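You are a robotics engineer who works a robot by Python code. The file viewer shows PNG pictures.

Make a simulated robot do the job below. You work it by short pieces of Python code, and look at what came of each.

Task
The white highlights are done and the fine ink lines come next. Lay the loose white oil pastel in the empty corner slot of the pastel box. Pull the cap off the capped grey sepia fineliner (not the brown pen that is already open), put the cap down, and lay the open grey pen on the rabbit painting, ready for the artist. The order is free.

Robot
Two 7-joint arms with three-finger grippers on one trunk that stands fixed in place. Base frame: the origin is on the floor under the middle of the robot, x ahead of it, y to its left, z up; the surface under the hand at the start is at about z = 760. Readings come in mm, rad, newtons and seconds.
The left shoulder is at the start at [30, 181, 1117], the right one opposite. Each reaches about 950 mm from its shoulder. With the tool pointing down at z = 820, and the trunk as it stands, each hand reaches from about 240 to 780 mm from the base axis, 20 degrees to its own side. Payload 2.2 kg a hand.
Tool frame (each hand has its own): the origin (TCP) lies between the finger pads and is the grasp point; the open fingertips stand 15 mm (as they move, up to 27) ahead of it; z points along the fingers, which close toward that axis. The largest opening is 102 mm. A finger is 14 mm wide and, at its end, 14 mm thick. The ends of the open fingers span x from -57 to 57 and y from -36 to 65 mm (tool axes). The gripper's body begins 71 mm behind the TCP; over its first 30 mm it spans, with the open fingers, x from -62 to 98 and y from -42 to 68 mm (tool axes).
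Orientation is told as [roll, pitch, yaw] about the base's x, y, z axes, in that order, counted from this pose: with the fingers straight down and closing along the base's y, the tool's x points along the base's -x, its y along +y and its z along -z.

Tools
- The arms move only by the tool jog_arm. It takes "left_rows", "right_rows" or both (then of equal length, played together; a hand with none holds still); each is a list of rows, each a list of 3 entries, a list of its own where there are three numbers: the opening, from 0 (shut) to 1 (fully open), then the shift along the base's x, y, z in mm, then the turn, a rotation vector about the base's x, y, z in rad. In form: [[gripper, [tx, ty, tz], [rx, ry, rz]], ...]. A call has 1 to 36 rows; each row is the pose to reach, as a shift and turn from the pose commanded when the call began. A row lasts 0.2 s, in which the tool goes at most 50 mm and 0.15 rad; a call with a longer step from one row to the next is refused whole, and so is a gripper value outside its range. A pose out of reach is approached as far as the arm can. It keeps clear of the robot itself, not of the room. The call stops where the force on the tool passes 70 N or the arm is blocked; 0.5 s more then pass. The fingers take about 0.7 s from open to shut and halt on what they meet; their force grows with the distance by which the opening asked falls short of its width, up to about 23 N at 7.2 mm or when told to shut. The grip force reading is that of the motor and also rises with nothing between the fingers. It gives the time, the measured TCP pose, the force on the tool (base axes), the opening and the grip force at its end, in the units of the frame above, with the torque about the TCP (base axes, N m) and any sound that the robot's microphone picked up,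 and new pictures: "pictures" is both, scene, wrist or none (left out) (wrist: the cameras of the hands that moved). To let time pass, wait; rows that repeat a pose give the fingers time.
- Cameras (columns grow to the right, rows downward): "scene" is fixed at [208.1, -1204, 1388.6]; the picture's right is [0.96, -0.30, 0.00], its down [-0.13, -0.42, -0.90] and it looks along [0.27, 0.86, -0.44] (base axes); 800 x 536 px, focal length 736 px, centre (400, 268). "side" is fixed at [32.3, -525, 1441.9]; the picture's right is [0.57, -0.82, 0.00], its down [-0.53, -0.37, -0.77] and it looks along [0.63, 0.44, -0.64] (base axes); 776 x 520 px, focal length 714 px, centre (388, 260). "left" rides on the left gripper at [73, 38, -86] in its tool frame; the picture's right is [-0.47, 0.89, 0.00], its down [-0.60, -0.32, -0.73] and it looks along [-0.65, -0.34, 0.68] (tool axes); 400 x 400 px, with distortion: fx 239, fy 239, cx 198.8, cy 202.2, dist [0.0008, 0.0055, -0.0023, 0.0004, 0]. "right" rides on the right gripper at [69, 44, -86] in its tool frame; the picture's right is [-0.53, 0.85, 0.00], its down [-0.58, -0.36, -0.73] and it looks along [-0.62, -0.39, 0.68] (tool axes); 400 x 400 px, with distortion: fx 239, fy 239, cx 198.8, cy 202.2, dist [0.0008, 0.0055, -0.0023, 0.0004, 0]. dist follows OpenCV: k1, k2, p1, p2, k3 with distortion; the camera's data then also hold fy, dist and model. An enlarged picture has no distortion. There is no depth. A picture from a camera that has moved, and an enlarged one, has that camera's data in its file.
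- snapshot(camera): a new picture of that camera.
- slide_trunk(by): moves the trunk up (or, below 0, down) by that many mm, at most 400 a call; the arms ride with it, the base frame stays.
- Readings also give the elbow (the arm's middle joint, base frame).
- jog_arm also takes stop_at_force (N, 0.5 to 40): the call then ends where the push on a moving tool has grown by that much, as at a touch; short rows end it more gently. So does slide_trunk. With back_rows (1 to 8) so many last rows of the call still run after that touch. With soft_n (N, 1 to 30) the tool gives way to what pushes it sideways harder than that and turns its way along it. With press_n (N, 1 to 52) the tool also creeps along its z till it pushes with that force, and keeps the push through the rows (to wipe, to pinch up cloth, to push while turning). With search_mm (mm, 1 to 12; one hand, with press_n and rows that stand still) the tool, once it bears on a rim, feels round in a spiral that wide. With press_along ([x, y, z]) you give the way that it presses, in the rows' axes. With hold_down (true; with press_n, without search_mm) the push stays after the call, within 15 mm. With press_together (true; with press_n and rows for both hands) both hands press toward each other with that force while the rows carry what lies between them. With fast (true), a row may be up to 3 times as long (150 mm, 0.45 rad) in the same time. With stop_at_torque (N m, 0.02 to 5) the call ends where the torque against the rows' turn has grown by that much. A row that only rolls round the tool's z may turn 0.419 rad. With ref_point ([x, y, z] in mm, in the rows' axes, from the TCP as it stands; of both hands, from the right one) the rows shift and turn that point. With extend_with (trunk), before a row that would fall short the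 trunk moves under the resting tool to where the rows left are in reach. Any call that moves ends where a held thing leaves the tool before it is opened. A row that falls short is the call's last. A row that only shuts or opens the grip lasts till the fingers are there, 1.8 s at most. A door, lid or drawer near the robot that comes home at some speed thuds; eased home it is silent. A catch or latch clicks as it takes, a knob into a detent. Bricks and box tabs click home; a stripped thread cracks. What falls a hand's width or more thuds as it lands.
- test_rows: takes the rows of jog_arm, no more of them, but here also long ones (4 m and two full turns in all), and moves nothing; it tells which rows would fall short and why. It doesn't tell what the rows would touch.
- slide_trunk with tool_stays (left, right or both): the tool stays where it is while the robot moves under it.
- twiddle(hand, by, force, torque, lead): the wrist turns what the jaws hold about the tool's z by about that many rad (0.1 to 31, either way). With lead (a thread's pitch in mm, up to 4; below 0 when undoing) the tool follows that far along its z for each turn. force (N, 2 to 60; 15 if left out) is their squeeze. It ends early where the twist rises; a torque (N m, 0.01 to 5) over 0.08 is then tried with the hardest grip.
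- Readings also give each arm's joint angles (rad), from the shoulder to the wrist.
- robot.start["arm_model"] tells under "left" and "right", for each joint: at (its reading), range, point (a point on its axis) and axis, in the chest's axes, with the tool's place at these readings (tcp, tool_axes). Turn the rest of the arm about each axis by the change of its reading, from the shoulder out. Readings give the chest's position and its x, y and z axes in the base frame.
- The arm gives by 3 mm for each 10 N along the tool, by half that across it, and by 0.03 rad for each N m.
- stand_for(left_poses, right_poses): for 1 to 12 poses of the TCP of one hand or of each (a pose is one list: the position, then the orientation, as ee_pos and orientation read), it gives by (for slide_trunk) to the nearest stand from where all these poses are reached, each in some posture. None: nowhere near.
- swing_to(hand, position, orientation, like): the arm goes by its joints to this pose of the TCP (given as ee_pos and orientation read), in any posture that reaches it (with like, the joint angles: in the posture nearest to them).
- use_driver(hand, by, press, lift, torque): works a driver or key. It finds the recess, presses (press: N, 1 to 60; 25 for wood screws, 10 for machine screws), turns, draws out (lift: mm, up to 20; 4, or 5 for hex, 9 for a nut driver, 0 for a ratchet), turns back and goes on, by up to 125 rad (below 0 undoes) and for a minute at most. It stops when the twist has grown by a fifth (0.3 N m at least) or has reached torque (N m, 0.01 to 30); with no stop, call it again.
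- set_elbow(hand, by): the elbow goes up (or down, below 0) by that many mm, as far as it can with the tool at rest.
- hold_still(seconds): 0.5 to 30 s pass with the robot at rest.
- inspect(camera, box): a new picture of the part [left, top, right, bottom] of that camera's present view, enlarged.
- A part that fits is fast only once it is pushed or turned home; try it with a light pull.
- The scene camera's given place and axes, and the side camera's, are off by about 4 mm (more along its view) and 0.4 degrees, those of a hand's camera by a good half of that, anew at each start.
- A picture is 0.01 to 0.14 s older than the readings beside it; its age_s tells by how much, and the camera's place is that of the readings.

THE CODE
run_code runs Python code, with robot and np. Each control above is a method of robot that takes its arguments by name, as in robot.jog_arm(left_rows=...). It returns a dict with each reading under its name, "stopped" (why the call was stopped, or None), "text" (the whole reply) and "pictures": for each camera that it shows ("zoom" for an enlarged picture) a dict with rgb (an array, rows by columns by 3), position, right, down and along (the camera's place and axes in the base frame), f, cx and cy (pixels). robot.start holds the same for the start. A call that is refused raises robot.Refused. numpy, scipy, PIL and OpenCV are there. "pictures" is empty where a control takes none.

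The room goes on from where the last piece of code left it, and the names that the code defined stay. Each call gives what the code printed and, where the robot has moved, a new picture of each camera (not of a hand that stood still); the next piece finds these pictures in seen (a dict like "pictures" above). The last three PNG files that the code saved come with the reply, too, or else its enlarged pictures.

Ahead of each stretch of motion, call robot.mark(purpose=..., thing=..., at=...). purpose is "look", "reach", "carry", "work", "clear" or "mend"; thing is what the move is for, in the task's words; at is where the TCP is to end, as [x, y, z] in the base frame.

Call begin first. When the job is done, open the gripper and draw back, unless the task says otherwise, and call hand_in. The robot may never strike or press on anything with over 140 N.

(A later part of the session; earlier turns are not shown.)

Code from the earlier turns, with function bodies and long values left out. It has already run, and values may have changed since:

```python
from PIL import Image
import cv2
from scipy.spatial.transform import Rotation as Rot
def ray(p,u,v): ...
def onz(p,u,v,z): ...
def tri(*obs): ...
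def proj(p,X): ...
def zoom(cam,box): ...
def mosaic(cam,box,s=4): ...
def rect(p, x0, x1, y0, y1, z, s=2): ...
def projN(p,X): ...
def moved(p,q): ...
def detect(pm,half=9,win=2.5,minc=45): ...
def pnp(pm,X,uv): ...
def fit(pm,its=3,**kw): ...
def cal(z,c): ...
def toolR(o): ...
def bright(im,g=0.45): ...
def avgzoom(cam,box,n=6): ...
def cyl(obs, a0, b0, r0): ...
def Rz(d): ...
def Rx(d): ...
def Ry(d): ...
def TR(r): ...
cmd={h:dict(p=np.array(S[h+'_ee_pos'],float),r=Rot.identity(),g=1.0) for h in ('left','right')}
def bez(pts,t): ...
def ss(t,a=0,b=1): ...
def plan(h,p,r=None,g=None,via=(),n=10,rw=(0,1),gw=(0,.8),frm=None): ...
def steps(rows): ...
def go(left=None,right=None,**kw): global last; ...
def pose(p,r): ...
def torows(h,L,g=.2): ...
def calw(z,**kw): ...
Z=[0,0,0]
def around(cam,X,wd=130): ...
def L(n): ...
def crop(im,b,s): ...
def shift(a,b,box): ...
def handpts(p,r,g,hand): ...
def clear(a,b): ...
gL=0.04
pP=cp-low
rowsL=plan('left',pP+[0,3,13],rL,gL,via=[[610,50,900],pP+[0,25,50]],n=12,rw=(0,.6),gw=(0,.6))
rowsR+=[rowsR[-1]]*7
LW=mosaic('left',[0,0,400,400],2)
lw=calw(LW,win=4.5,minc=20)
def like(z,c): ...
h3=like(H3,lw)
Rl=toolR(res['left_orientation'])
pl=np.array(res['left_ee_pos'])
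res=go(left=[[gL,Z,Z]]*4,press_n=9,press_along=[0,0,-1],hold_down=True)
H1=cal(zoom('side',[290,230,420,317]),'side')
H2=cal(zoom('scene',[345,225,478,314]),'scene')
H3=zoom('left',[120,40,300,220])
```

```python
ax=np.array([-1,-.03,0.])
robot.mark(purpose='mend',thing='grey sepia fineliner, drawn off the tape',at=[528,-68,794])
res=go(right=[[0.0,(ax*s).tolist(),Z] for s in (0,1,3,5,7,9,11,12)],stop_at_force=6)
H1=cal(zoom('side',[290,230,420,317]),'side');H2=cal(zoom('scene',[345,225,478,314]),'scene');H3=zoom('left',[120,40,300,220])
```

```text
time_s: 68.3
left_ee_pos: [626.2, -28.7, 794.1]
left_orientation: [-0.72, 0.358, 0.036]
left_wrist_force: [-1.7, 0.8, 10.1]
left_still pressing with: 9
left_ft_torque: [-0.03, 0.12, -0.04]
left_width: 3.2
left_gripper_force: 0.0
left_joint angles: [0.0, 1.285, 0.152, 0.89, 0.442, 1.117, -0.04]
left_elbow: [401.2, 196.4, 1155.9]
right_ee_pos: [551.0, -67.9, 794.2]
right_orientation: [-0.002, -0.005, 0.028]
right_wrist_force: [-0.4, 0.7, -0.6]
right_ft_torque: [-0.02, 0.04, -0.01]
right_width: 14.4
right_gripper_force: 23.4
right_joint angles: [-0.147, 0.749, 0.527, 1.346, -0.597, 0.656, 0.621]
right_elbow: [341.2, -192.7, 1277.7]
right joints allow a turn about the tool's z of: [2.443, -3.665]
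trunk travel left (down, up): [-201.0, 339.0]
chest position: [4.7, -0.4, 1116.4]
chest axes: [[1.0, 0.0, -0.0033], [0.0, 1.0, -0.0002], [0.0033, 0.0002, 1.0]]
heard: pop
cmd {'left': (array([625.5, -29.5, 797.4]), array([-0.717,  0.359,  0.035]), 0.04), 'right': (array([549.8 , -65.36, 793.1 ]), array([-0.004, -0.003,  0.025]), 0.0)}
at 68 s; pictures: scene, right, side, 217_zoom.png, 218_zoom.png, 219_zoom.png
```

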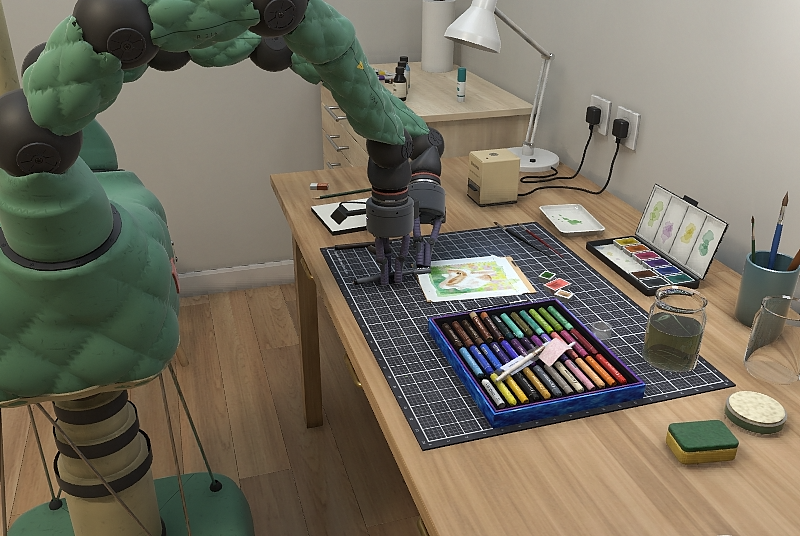

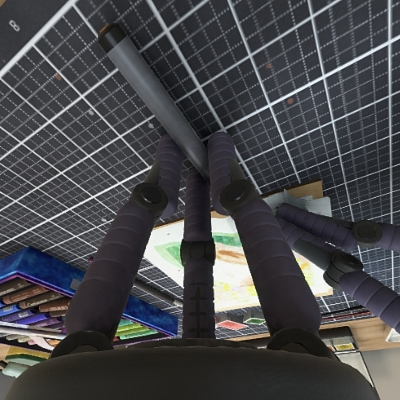

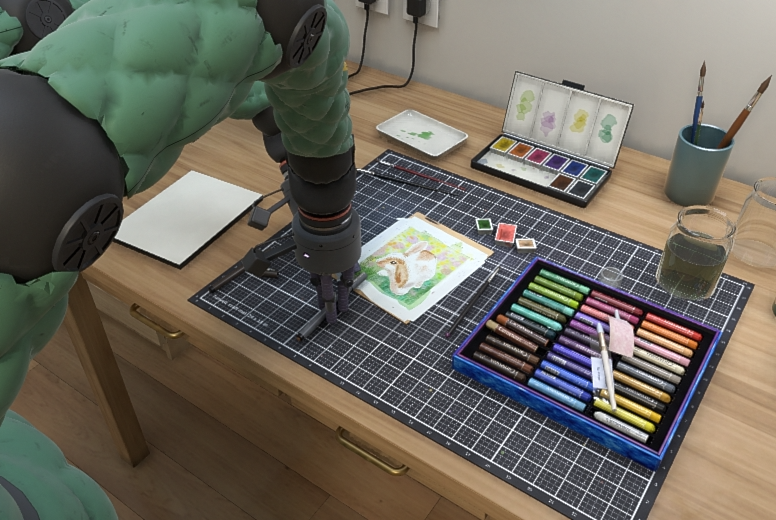

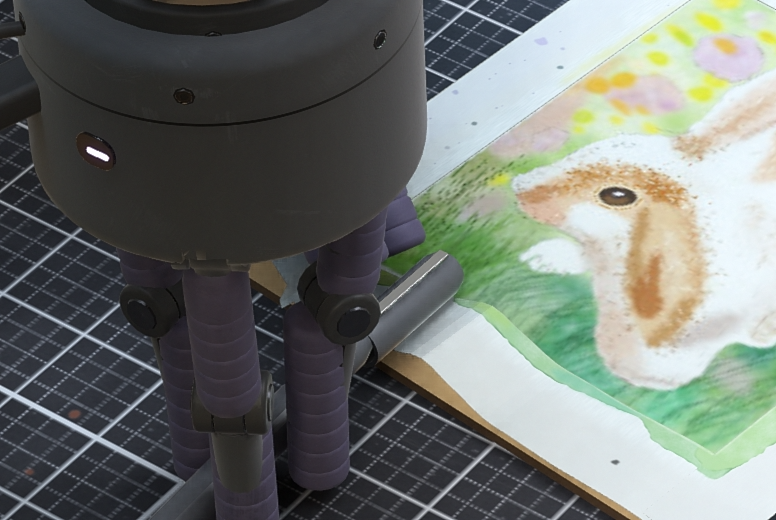

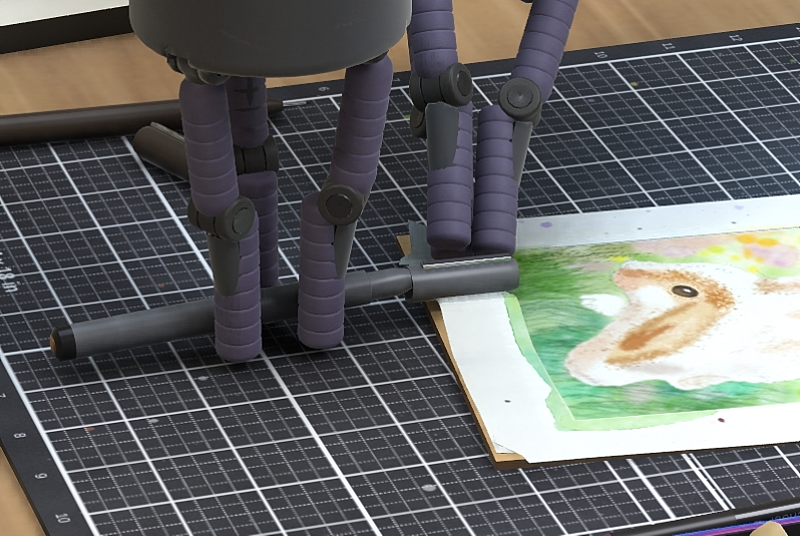

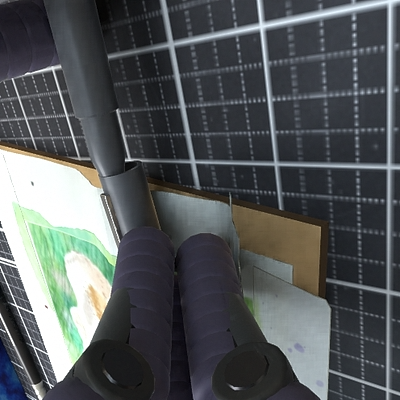

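```python
robot.mark(purpose='work',thing='grey sepia fineliner, pulled out of its cap',at=[525,-69,794])
res=go(right=plan('right',cmd['right']['p']+ax*26,n=6),stop_at_force=4)
H1=cal(zoom('side',[290,230,420,317]),'side');H2=cal(zoom('scene',[345,225,478,314]),'scene');H3=zoom('left',[130,70,270,210])
```

```text
time_s: 70.2
left_ee_pos: [626.3, -28.8, 794.0]
left_orientation: [-0.72, 0.358, 0.036]
left_wrist_force: [0.5, 1.6, 10.4]
left_still pressing with: 9
left_ft_torque: [-0.04, 0.13, -0.01]
left_width: 3.2
left_gripper_force: 0.1
left_joint angles: [0.0, 1.285, 0.152, 0.89, 0.443, 1.117, -0.04]
left_elbow: [401.2, 196.4, 1155.9]
right_ee_pos: [525.5, -68.0, 793.1]
right_orientation: [-0.002, -0.006, 0.023]
right_wrist_force: [0.0, -0.1, 0.2]
right_ft_torque: [-0.02, 0.02, -0.04]
right_width: 14.4
right_gripper_force: 23.1
right_joint angles: [-0.154, 0.681, 0.579, 1.419, -0.641, 0.611, 0.684]
right_elbow: [334.4, -194.2, 1291.2]
right joints allow a turn about the tool's z of: [2.443, -3.665]
trunk travel left (down, up): [-201.0, 339.0]
chest position: [4.7, -0.4, 1116.4]
chest axes: [[1.0, 0.0, -0.0033], [0.0, 1.0, -0.0001], [0.0033, 0.0001, 1.0]]
cmd {'left': (array([625.5, -29.5, 797.4]), array([-0.717,  0.359,  0.035]), 0.04), 'right': (array([523.8 , -66.14, 793.1 ]), array([-0.004, -0.003,  0.025]), 0.0)}
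at 70 s; pictures: scene, right, side, 222_zoom.png, 223_zoom.png, 224_zoom.png
```

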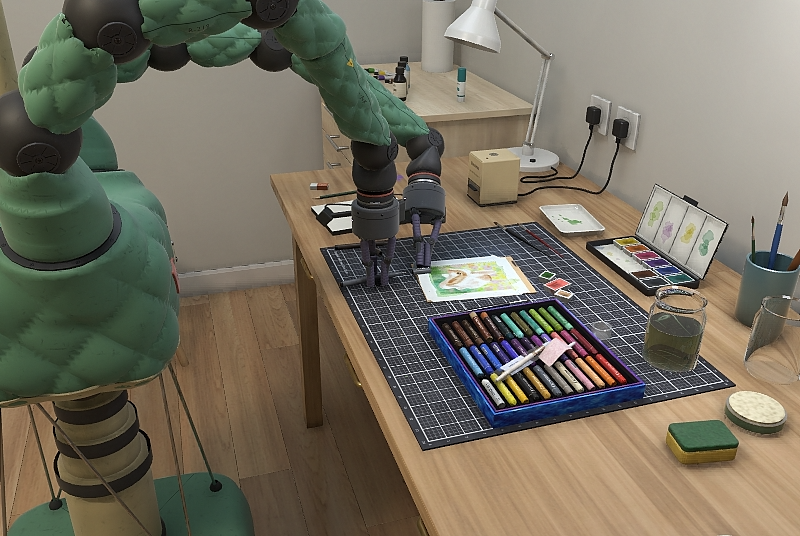

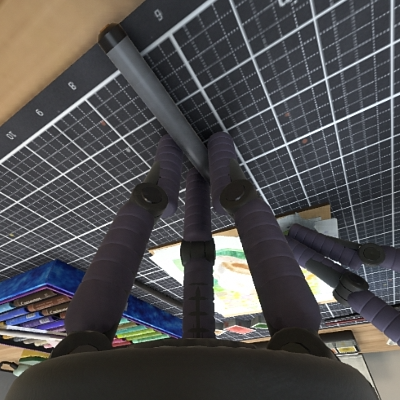

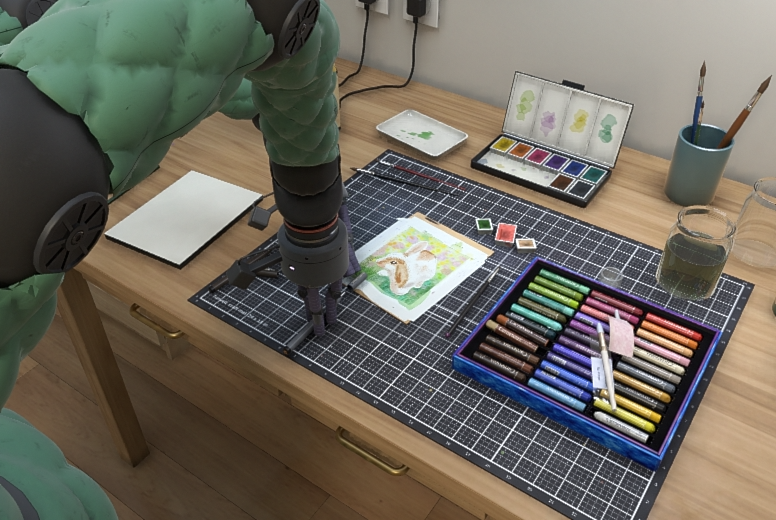

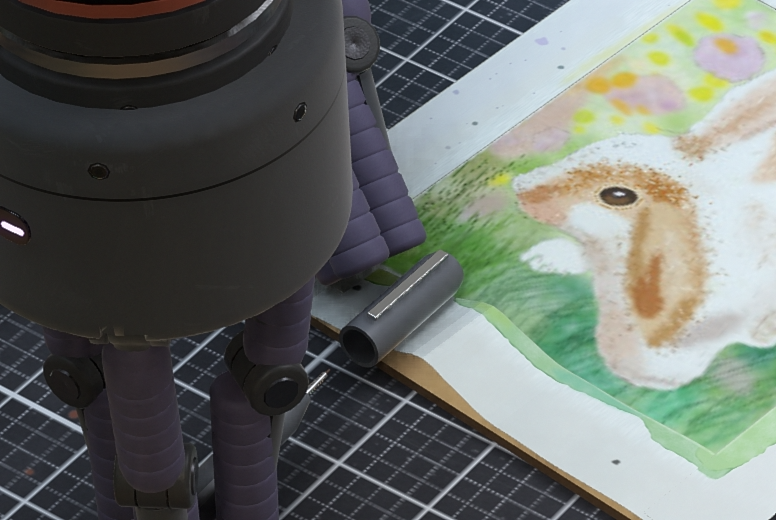

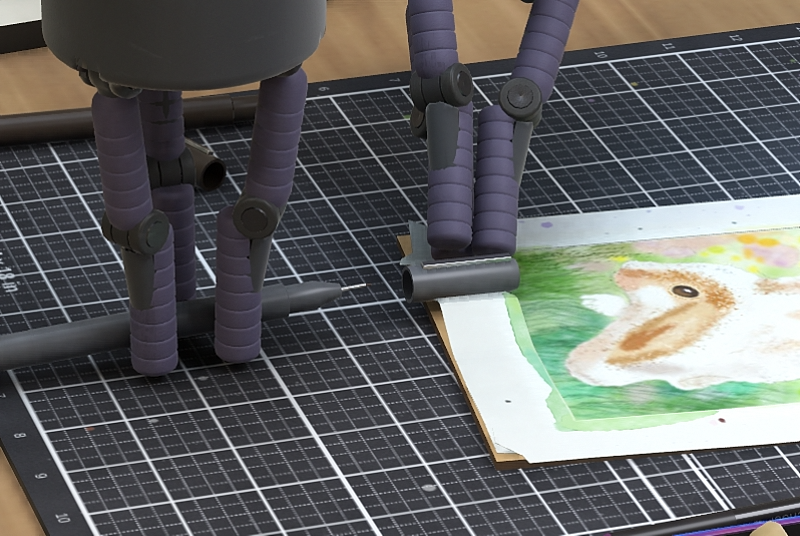

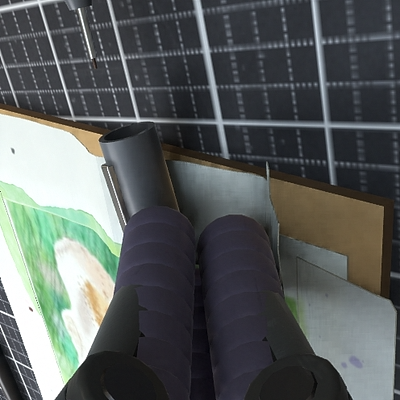

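```python
cmd['left']['p']=np.array([626.3,-28.8,792.]);
robot.mark(purpose='clear',thing="the rabbit painting's tape",at=[615,60,850])
rows=plan('left',[615,60,850],Rx(-20)*Rz(5),gL,via=[[626.3,-28,835]],n=9,rw=(.25,1))
print(steps(rows),[clear(handpts(cmd['left']['p']+r[1],Rot.from_rotvec(r[2])*cmd['left']['r'],r[0]+.05,'left'),handpts(cmd['right']['p'],cmd['right']['r'],.15,'right')) for r in rows])
res=go(left=rows)
H1=cal(zoom('side',[300,235,430,322]),'side');H2=cal(zoom('scene',[365,230,498,319]),'scene');H3=zoom('left',[0,0,400,400])
```

```text
(np.float64(20.1), np.float64(0.108)) [55, 52, 48, 45, 49, 59, 73, 85, 89]
time_s: 72.5
left_ee_pos: [613.5, 58.1, 847.0]
left_orientation: [-0.35, 0.031, 0.084]
left_wrist_force: [1.0, 0.0, 0.1]
left_ft_torque: [-0.03, 0.01, 0.02]
left_width: 3.2
left_gripper_force: 0.0
left_joint angles: [-0.042, 0.834, 0.291, 1.297, 0.002, 0.714, 0.129]
left_elbow: [355.2, 224.8, 1286.1]
right_ee_pos: [525.6, -68.0, 792.8]
right_orientation: [-0.002, -0.004, 0.023]
right_wrist_force: [0.6, 0.6, -0.8]
right_ft_torque: [0.03, -0.02, -0.04]
right_width: 14.4
right_gripper_force: 22.6
right_joint angles: [-0.154, 0.681, 0.579, 1.419, -0.642, 0.609, 0.684]
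right_elbow: [334.4, -194.2, 1291.2]
left joints allow a turn about the tool's z of: [3.142, -2.793]
trunk travel left (down, up): [-201.0, 339.0]
chest position: [5.3, -0.4, 1116.4]
chest axes: [[1.0, 0.0, -0.0039], [0.0, 1.0, -0.0002], [0.0039, 0.0002, 1.0]]
cmd {'left': (array([615.,  60., 850.]), array([-0.348,  0.03 ,  0.082]), 0.04), 'right': (array([523.8 , -66.14, 793.1 ]), array([-0.004, -0.003,  0.025]), 0.0)}
at 73 s; pictures: scene, left, side, 227_zoom.png, 228_zoom.png, 229_zoom.png
```

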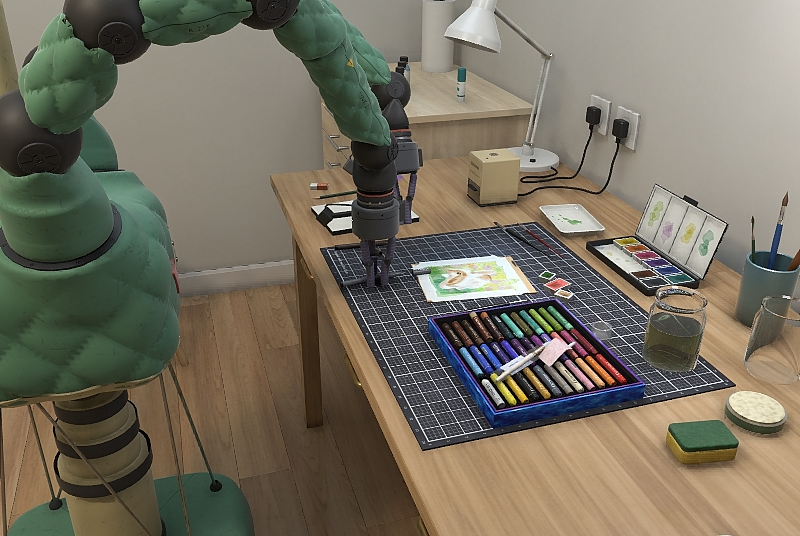

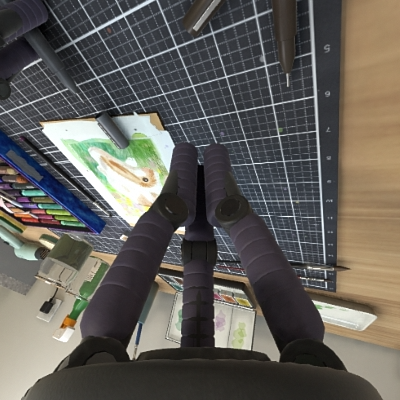

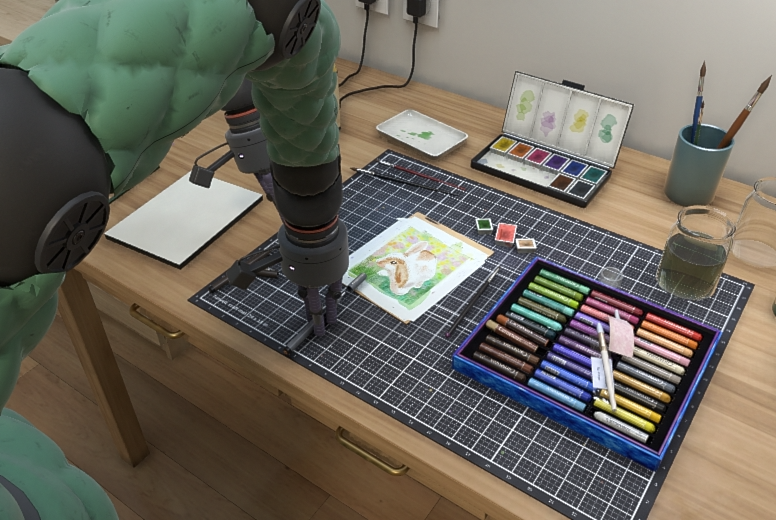

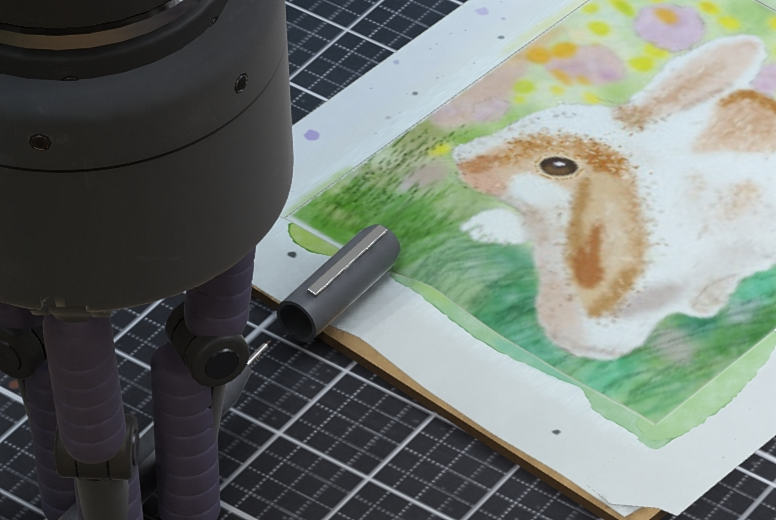

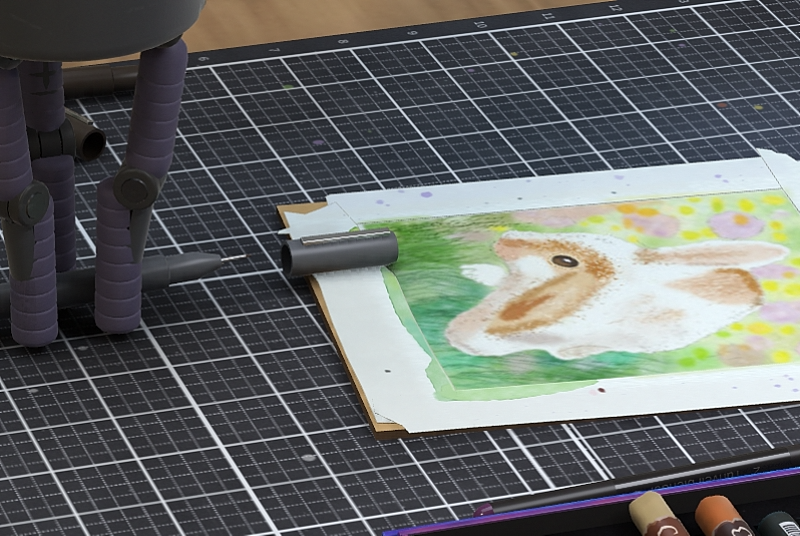

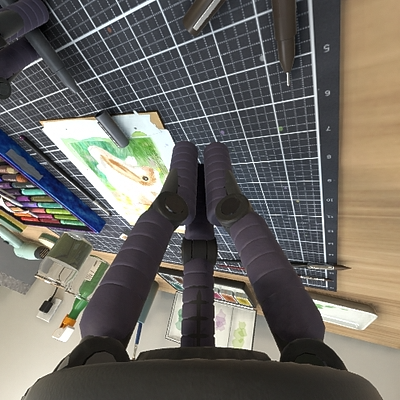

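```python
print('cap mouth',tri((H1,296,321),(H2,287,260)),'cap end',tri((H1,384,242),(H2,394,246)),'clip',tri((H1,312,293),(H2,302,240)))
print('nib',tri((H1,270,342),(H2,246,256)),'tip330',onz(H2,33,338,766),'eye',tri((H1,559,167),(H2,564,261)))
print('butt',tri((cal(robot.snapshot(camera='side')['pictures']['side'],'side'),287,351),(cal(seen['scene'],'scene'),341.5,284)))
K1=cal(zoom('side',[290,200,510,360]),'side')
J1=zoom('left',[85,95,155,165]);J2=cal(avgzoom('side',[335,265,385,299]),'side');J3=zoom('right',[140,215,210,285])
Image.fromarray(np.hstack([cv2.resize(J1['rgb'],(520,520)),bright(J2['rgb'],.5),cv2.resize(J3['rgb'],(520,520))])).save('cmp.png')
Image.fromarray(rect(K1,560,830,-230,20,765.7,3)).save('k1.png')
K2=cal(zoom('scene',[320,235,453,324]),'scene');Image.fromarray(K2['rgb']).save('k3.png')
```

```text
cap mouth (array([597.8, -59.3, 771.5]), array([0., 0.])) cap end (array([632.7, -58.9, 770.9]), array([0.2, 0.2])) clip (array([601.7, -61.3, 778.7]), array([0.1, 0.1]))
nib (array([583.6, -62.7, 777. ]), array([0.4, 0.4])) tip330 [511.952 -76.143 766.   ] eye (array([683.7, -74. , 765.8]), array([0., 0.]))
butt (array([460.6, -65.2, 772.1]), array([0.7, 0.7]))
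at 73 s; pictures: cmp.png, k1.png, k3.png
```

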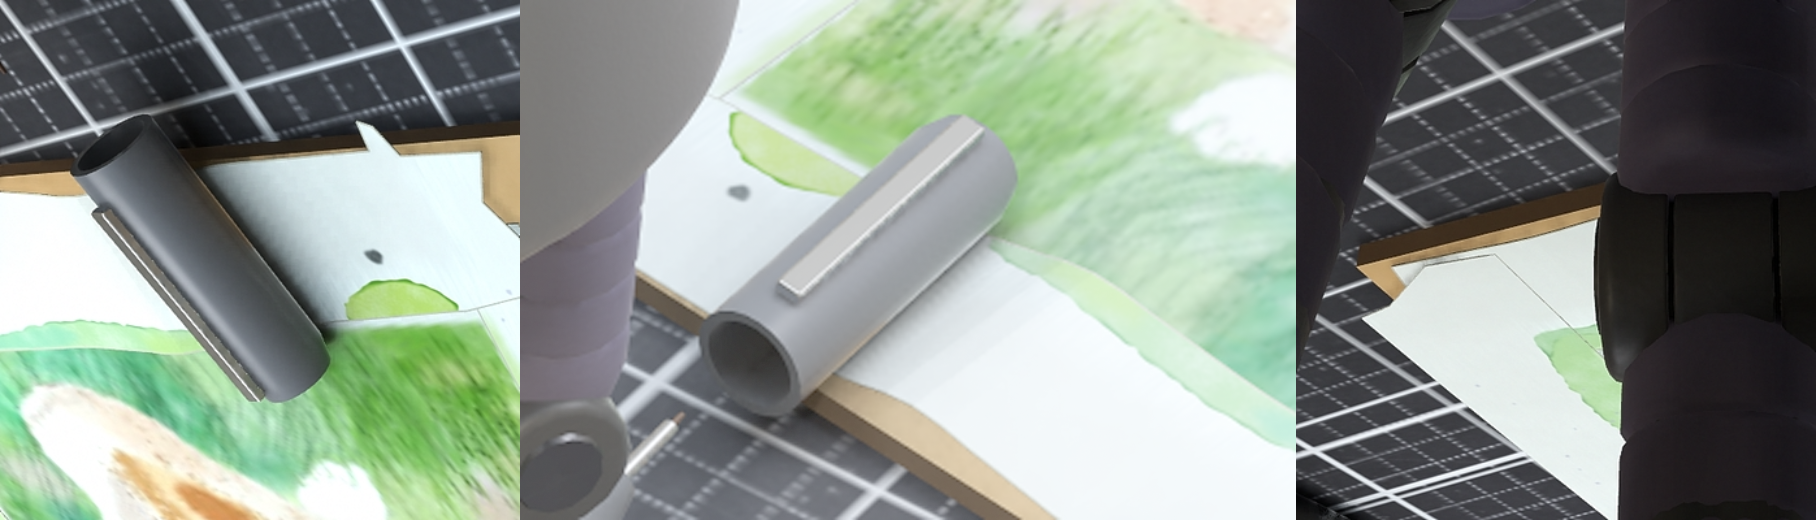

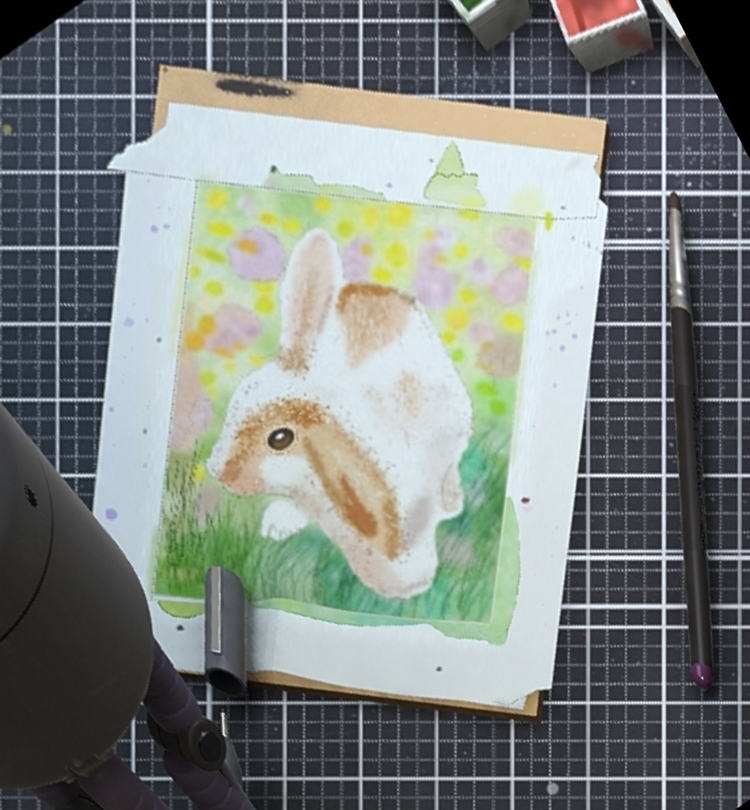

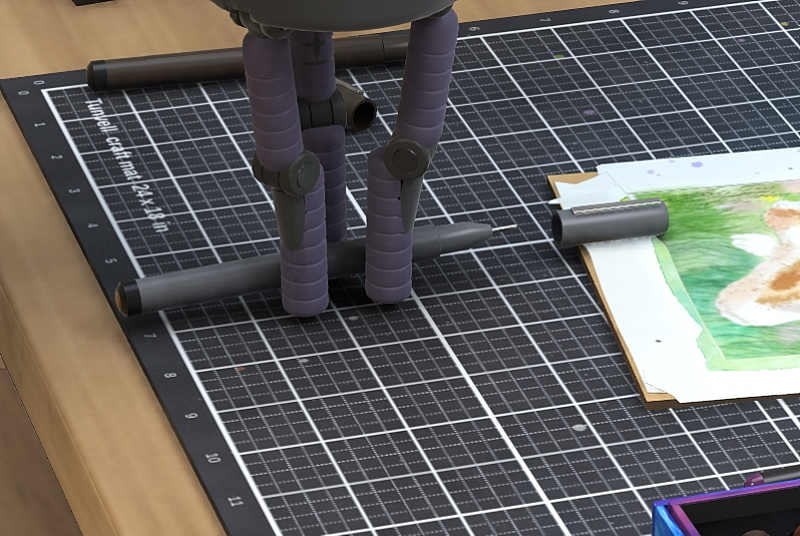

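```python
robot.mark(purpose='carry',thing='open grey pen onto the rabbit painting',at=[705,-108,794])
rows=plan('right',[704,-107,800],Rz(-6),via=[[524,-68,865],[704,-107,850]],n=12,rw=(.2,.9))
Ln=handpts(cmd['left']['p'],cmd['left']['r'],.05,'left')
print(steps(rows),[clear(handpts(cmd['right']['p']+r[1],Rot.from_rotvec(r[2])*cmd['right']['r'],.15,'right'),Ln) for r in rows],np.round([r[1] for r in rows[:5]]))
t=robot.test_rows(right_rows=rows)['text'];print(t);assert t.startswith('every')
res=go(right=rows)
assert not res['stopped']
res=go(right=[[0.0,[0,0,z],Z] for z in (-2,-4,-5.2,-6.2,-7.2,-8.2)],stop_at_force=2)
H1=cal(zoom('side',[335,225,465,312]),'side');H2=cal(zoom('scene',[400,230,533,319]),'scene');H3=zoom('right',[80,20,300,240])
```

```text
(np.float64(33.7), np.float64(0.023)) [91, 91, 91, 89, 87, 80, 71, 69, 73, 77, 78, 77] [[  0.  -0.   4.]
 [  3.  -1.  15.]
 [ 12.  -3.  28.]
 [ 30.  -8.  39.]
 [ 57. -14.  47.]]
every row is in reach
time_s: 76.1
left_ee_pos: [613.4, 58.2, 846.7]
left_orientation: [-0.349, 0.03, 0.082]
left_wrist_force: [1.6, -0.8, -1.0]
left_ft_torque: [-0.01, 0.02, 0.02]
left_width: 3.2
left_gripper_force: 0.1
left_joint angles: [-0.042, 0.833, 0.293, 1.299, 0.0, 0.714, 0.129]
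left_elbow: [355.2, 224.8, 1286.1]
right_ee_pos: [705.0, -108.6, 800.7]
right_orientation: [0.001, -0.001, -0.101]
right_wrist_force: [0.4, 0.5, 0.4]
right_ft_torque: [0.02, 0.0, -0.02]
right_width: 14.4
right_gripper_force: 22.8
right_joint angles: [-0.059, 1.199, 0.202, 0.773, -0.414, 1.023, 0.387]
right_elbow: [391.5, -180.3, 1181.6]
right joints allow a turn about the tool's z of: [2.618, -3.316]
trunk travel left (down, up): [-201.0, 339.0]
chest position: [4.5, 0.2, 1115.7]
chest axes: [[1.0, 0.0, -0.0044], [0.0, 1.0, -0.0001], [0.0044, 0.0001, 1.0]]
cmd {'left': (array([615.,  60., 850.]), array([-0.348,  0.03 ,  0.082]), 0.04), 'right': (array([ 704., -107.,  800.]), array([ 0.   ,  0.   , -0.105]), 0.0)}
time_s: 77.5
left_ee_pos: [613.4, 58.2, 846.6]
left_orientation: [-0.349, 0.03, 0.082]
left_wrist_force: [-0.9, 0.1, 1.1]
left_ft_torque: [-0.01, -0.01, 0.01]
left_width: 3.2
left_gripper_force: 0.0
left_joint angles: [-0.042, 0.833, 0.293, 1.299, 0.0, 0.714, 0.129]
left_elbow: [355.2, 224.8, 1286.1]
right_ee_pos: [705.7, -107.7, 793.6]
right_orientation: [0.001, -0.001, -0.101]
right_wrist_force: [0.5, -0.8, -0.4]
right_ft_torque: [-0.02, -0.01, -0.03]
right_width: 14.4
right_gripper_force: 23.0
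right_joint angles: [-0.056, 1.215, 0.202, 0.763, -0.415, 1.016, 0.387]
right_elbow: [395.7, -179.1, 1173.3]
right joints allow a turn about the tool's z of: [2.618, -3.316]
trunk travel left (down, up): [-201.0, 339.0]
chest position: [4.6, 0.2, 1115.7]
chest axes: [[1.0, 0.0, -0.0045], [0.0, 1.0, -0.0001], [0.0045, 0.0001, 1.0]]
cmd {'left': (array([615.,  60., 850.]), array([-0.348,  0.03 ,  0.082]), 0.04), 'right': (array([ 704. , -107. ,  791.8]), array([ 0.   ,  0.   , -0.105]), 0.0)}
at 78 s; pictures: scene, right, side, 245_zoom.png, 246_zoom.png, 247_zoom.png
```

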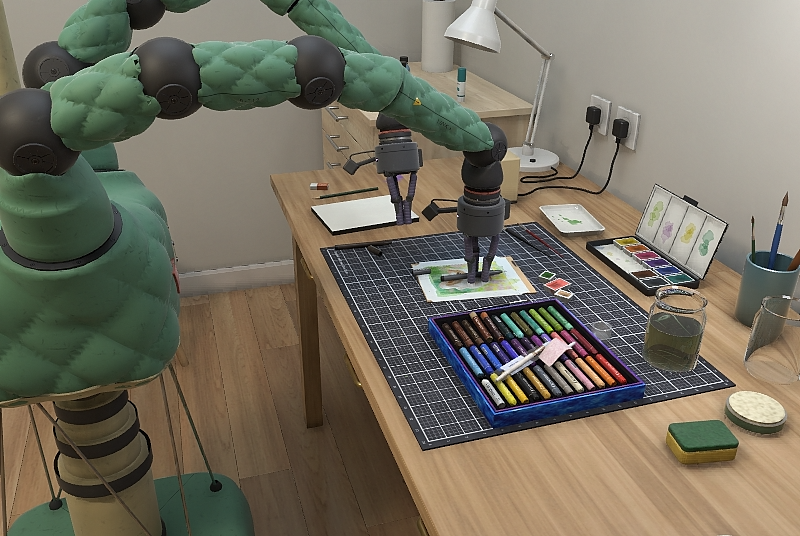

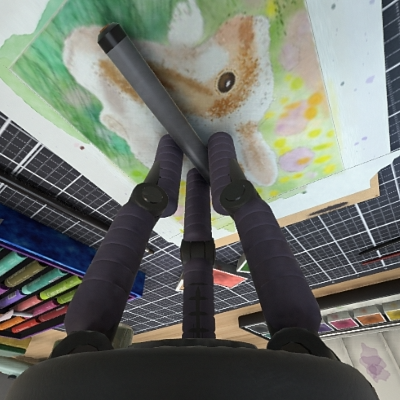

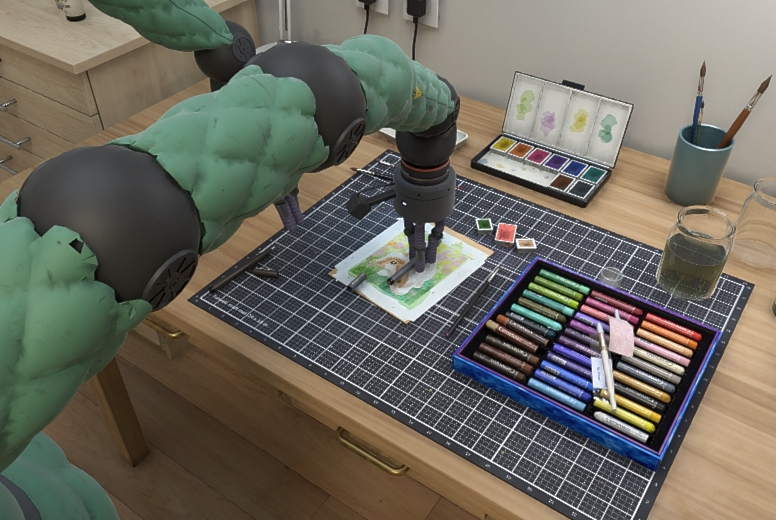

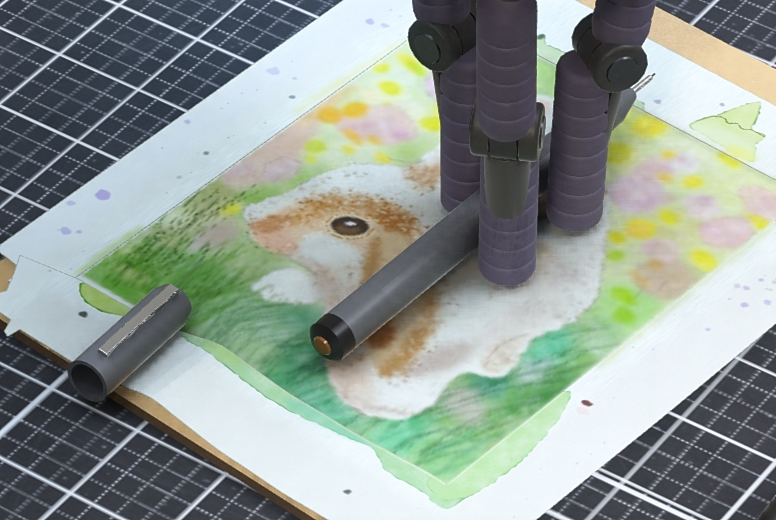

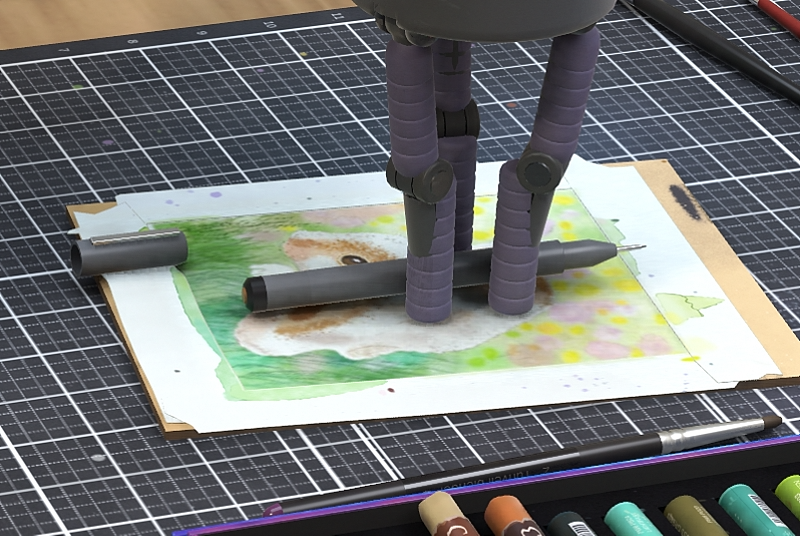

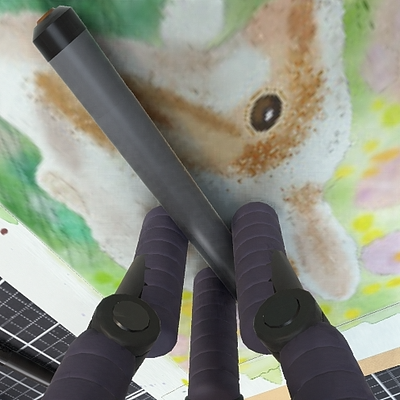

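```python
print('butt',tri((H1,320,346),(H2,245,296)),'nib',tri((H1,655,74),(H2,647,245)),'tips',tri((H1,507,267),(H2,429,314)),tri((H1,574,213),(H2,511,305)))
robot.mark(purpose='clear',thing='open grey pen',at=[704,-107,830])
res=go(right=[[0.14,Z,Z],[0.18,Z,Z],[0.215,Z,Z]])
H1=cal(zoom('side',[335,225,465,312]),'side');H2=cal(zoom('scene',[400,230,533,319]),'scene');H3=zoom('right',[80,20,300,240])
```

```text
butt (array([639.2, -96.3, 771.1]), array([0.1, 0.1])) nib (array([ 765.7, -110.2,  776.7]), array([0.3, 0.3])) tips (array([ 692.7, -113.8,  765.9]), array([0.2, 0.2])) (array([ 718.4, -116.6,  766.5]), array([0.1, 0.1]))
time_s: 79.0
left_ee_pos: [613.3, 58.2, 846.7]
left_orientation: [-0.349, 0.03, 0.082]
left_wrist_force: [-0.2, -0.6, 0.5]
left_mean force: [-0.01, -0.08, 0.18]
left_ft_torque: [-0.05, -0.01, 0.0]
left_width: 3.2
left_gripper_force: 0.1
left_joint angles: [-0.042, 0.833, 0.291, 1.299, 0.0, 0.714, 0.129]
left_elbow: [355.2, 224.8, 1286.1]
right_ee_pos: [703.1, -108.8, 793.6]
right_orientation: [0.001, 0.001, -0.101]
right_wrist_force: [-0.3, 0.9, 3.4]
right_mean force: [0.36, 0.4, 1.83]
right_ft_torque: [0.01, -0.03, 0.01]
right_width: 20.6
right_gripper_force: 0.1
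right_joint angles: [-0.054, 1.213, 0.202, 0.764, -0.414, 1.018, 0.386]
right_elbow: [395.7, -179.1, 1173.3]
right joints allow a turn about the tool's z of: [2.618, -3.316]
trunk travel left (down, up): [-201.0, 339.0]
chest position: [4.3, 0.3, 1115.7]
chest axes: [[1.0, 0.0, -0.0042], [0.0, 1.0, -0.0002], [0.0042, 0.0002, 1.0]]
cmd {'left': (array([615.,  60., 850.]), array([-0.348,  0.03 ,  0.082]), 0.04), 'right': (array([ 704. , -107. ,  791.8]), array([ 0.   ,  0.   , -0.105]), 0.215)}
at 79 s; pictures: scene, right, side, 250_zoom.png, 251_zoom.png, 252_zoom.png
```

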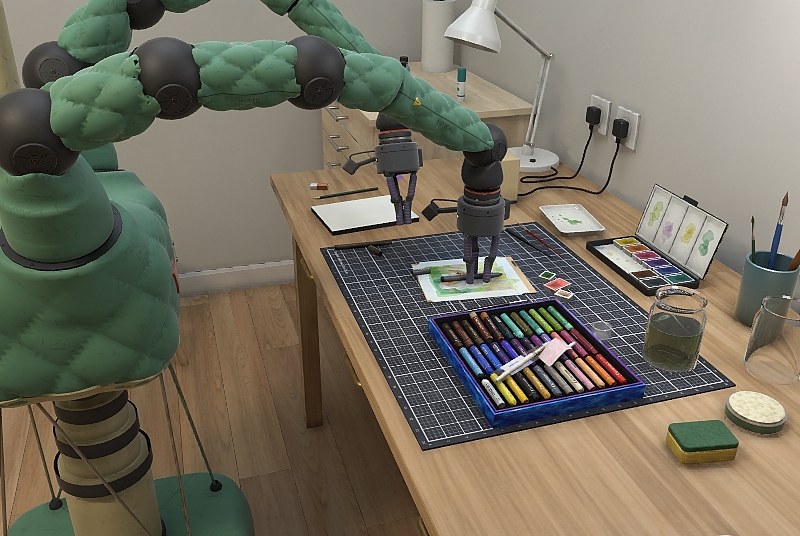

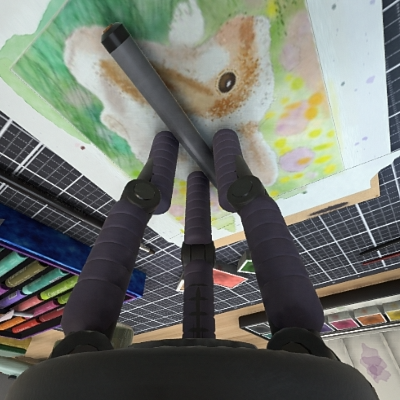

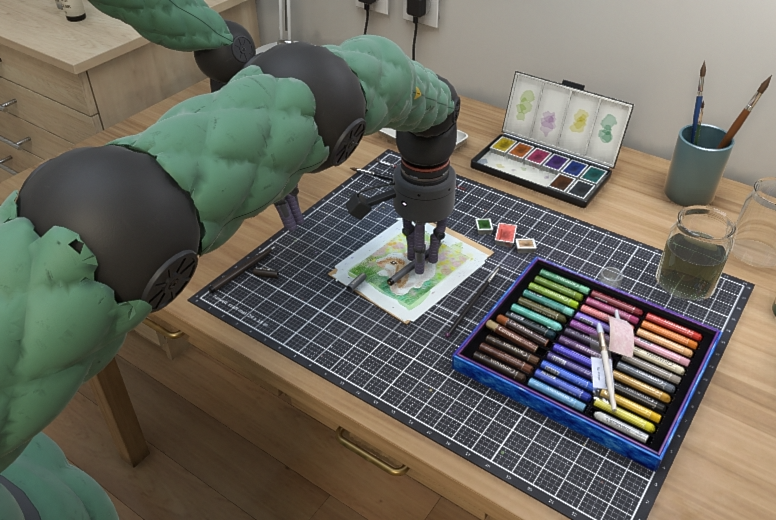

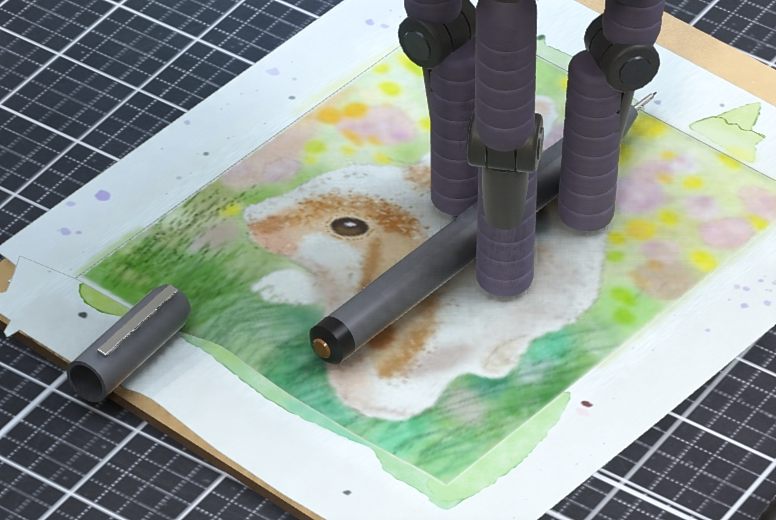

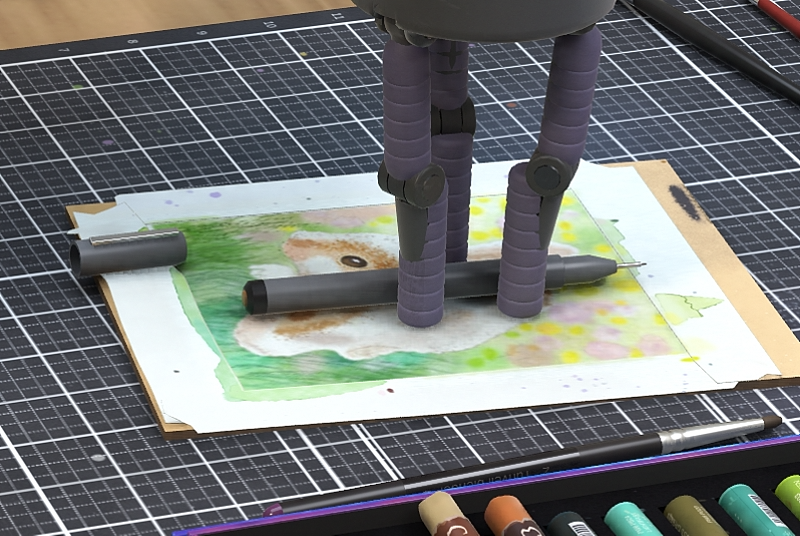

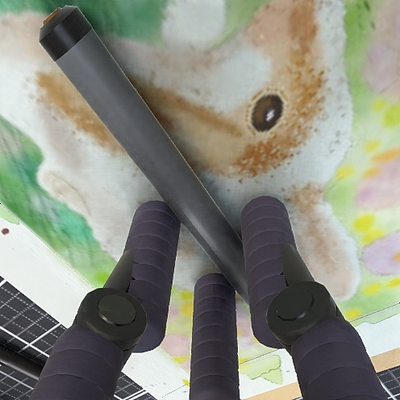

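```python
res=go(right=plan('right',[704,-107,825],g=0.28,n=4,gw=(.1,.8)))
rQ=Rz(-6.5)*Rx(40);R=TR(rQ);gR=0.04
low=R@[0,-(8.1+2)/2-6.3,26];pQ=np.array([612,-114,765.7])-low;print(pQ)
rowsR=plan('right',pQ+[0,0,5],rQ,gR,via=[[690,-112,850],pQ+[0,-8,50]],n=12,rw=(0,.85),gw=(.1,.7))
capc=np.array([615.2,-59.1,771.2]);pC=np.array([615.2,-63.2,793.5]);rC=Rz(0.7)
rowsL=plan('left',pC+[0,0,24],rC,0.28,via=[[615,-60,860]],n=12,rw=(0,.9),gw=(0,.7))
print(steps(rowsR),steps(rowsL),[clear(handpts(cmd['right']['p']+a[1],Rot.from_rotvec(a[2])*cmd['right']['r'],a[0],'right'),handpts(cmd['left']['p']+b[1],Rot.from_rotvec(b[2])*cmd['left']['r'],b[0],'left')) for a,b in zip(rowsR,rowsL)],clear(handpts(pQ,rQ,gR,'right'),handpts(pC,rC,.28,'left')))
print(robot.test_rows(left_rows=rowsL+torows('left',[(pC,rC),(pC+[0,80,20],rC)]),right_rows=rowsR+torows('right',[(pQ,rQ)]*2))['text'])
H1=cal(zoom('side',[335,225,465,312]),'side');H2=cal(zoom('scene',[400,230,533,319]),'scene')
```

```text
time_s: 83.1
left_ee_pos: [613.3, 58.2, 846.7]
left_orientation: [-0.349, 0.03, 0.082]
left_wrist_force: [0.5, 1.1, -0.3]
left_ft_torque: [0.02, -0.03, 0.02]
left_width: 3.2
left_gripper_force: 0.1
left_joint angles: [-0.042, 0.833, 0.293, 1.299, 0.0, 0.714, 0.129]
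left_elbow: [355.2, 224.8, 1286.1]
right_ee_pos: [703.8, -108.7, 826.0]
right_orientation: [0.0, 0.002, -0.1]
right_wrist_force: [0.4, 0.1, 0.3]
right_ft_torque: [0.0, 0.0, -0.01]
right_width: 26.3
right_gripper_force: 0.0
right_joint angles: [-0.072, 1.155, 0.201, 0.794, -0.405, 1.051, 0.387]
right_elbow: [393.4, -184.2, 1198.2]
right joints allow a turn about the tool's z of: [2.618, -3.316]
trunk travel left (down, up): [-201.0, 339.0]
chest position: [4.4, 0.2, 1115.7]
chest axes: [[1.0, 0.0, -0.0043], [0.0, 1.0, -0.0001], [0.0043, 0.0001, 1.0]]
cmd {'left': (array([615.,  60., 850.]), array([-0.348,  0.03 ,  0.082]), 0.04), 'right': (array([ 704., -107.,  825.]), array([ 0.   ,  0.   , -0.105]), 0.28)}
[ 611.092 -121.966  792.913]
(np.float64(16.4), np.float64(0.102)) (np.float64(19.7), np.float64(0.049)) [71, 62, 50, 38, 32, 31, 32, 25, 23, 21, 19, 19] 18
every row is in reach
at 83 s; pictures: scene, right, side, 256_zoom.png, 257_zoom.png
```

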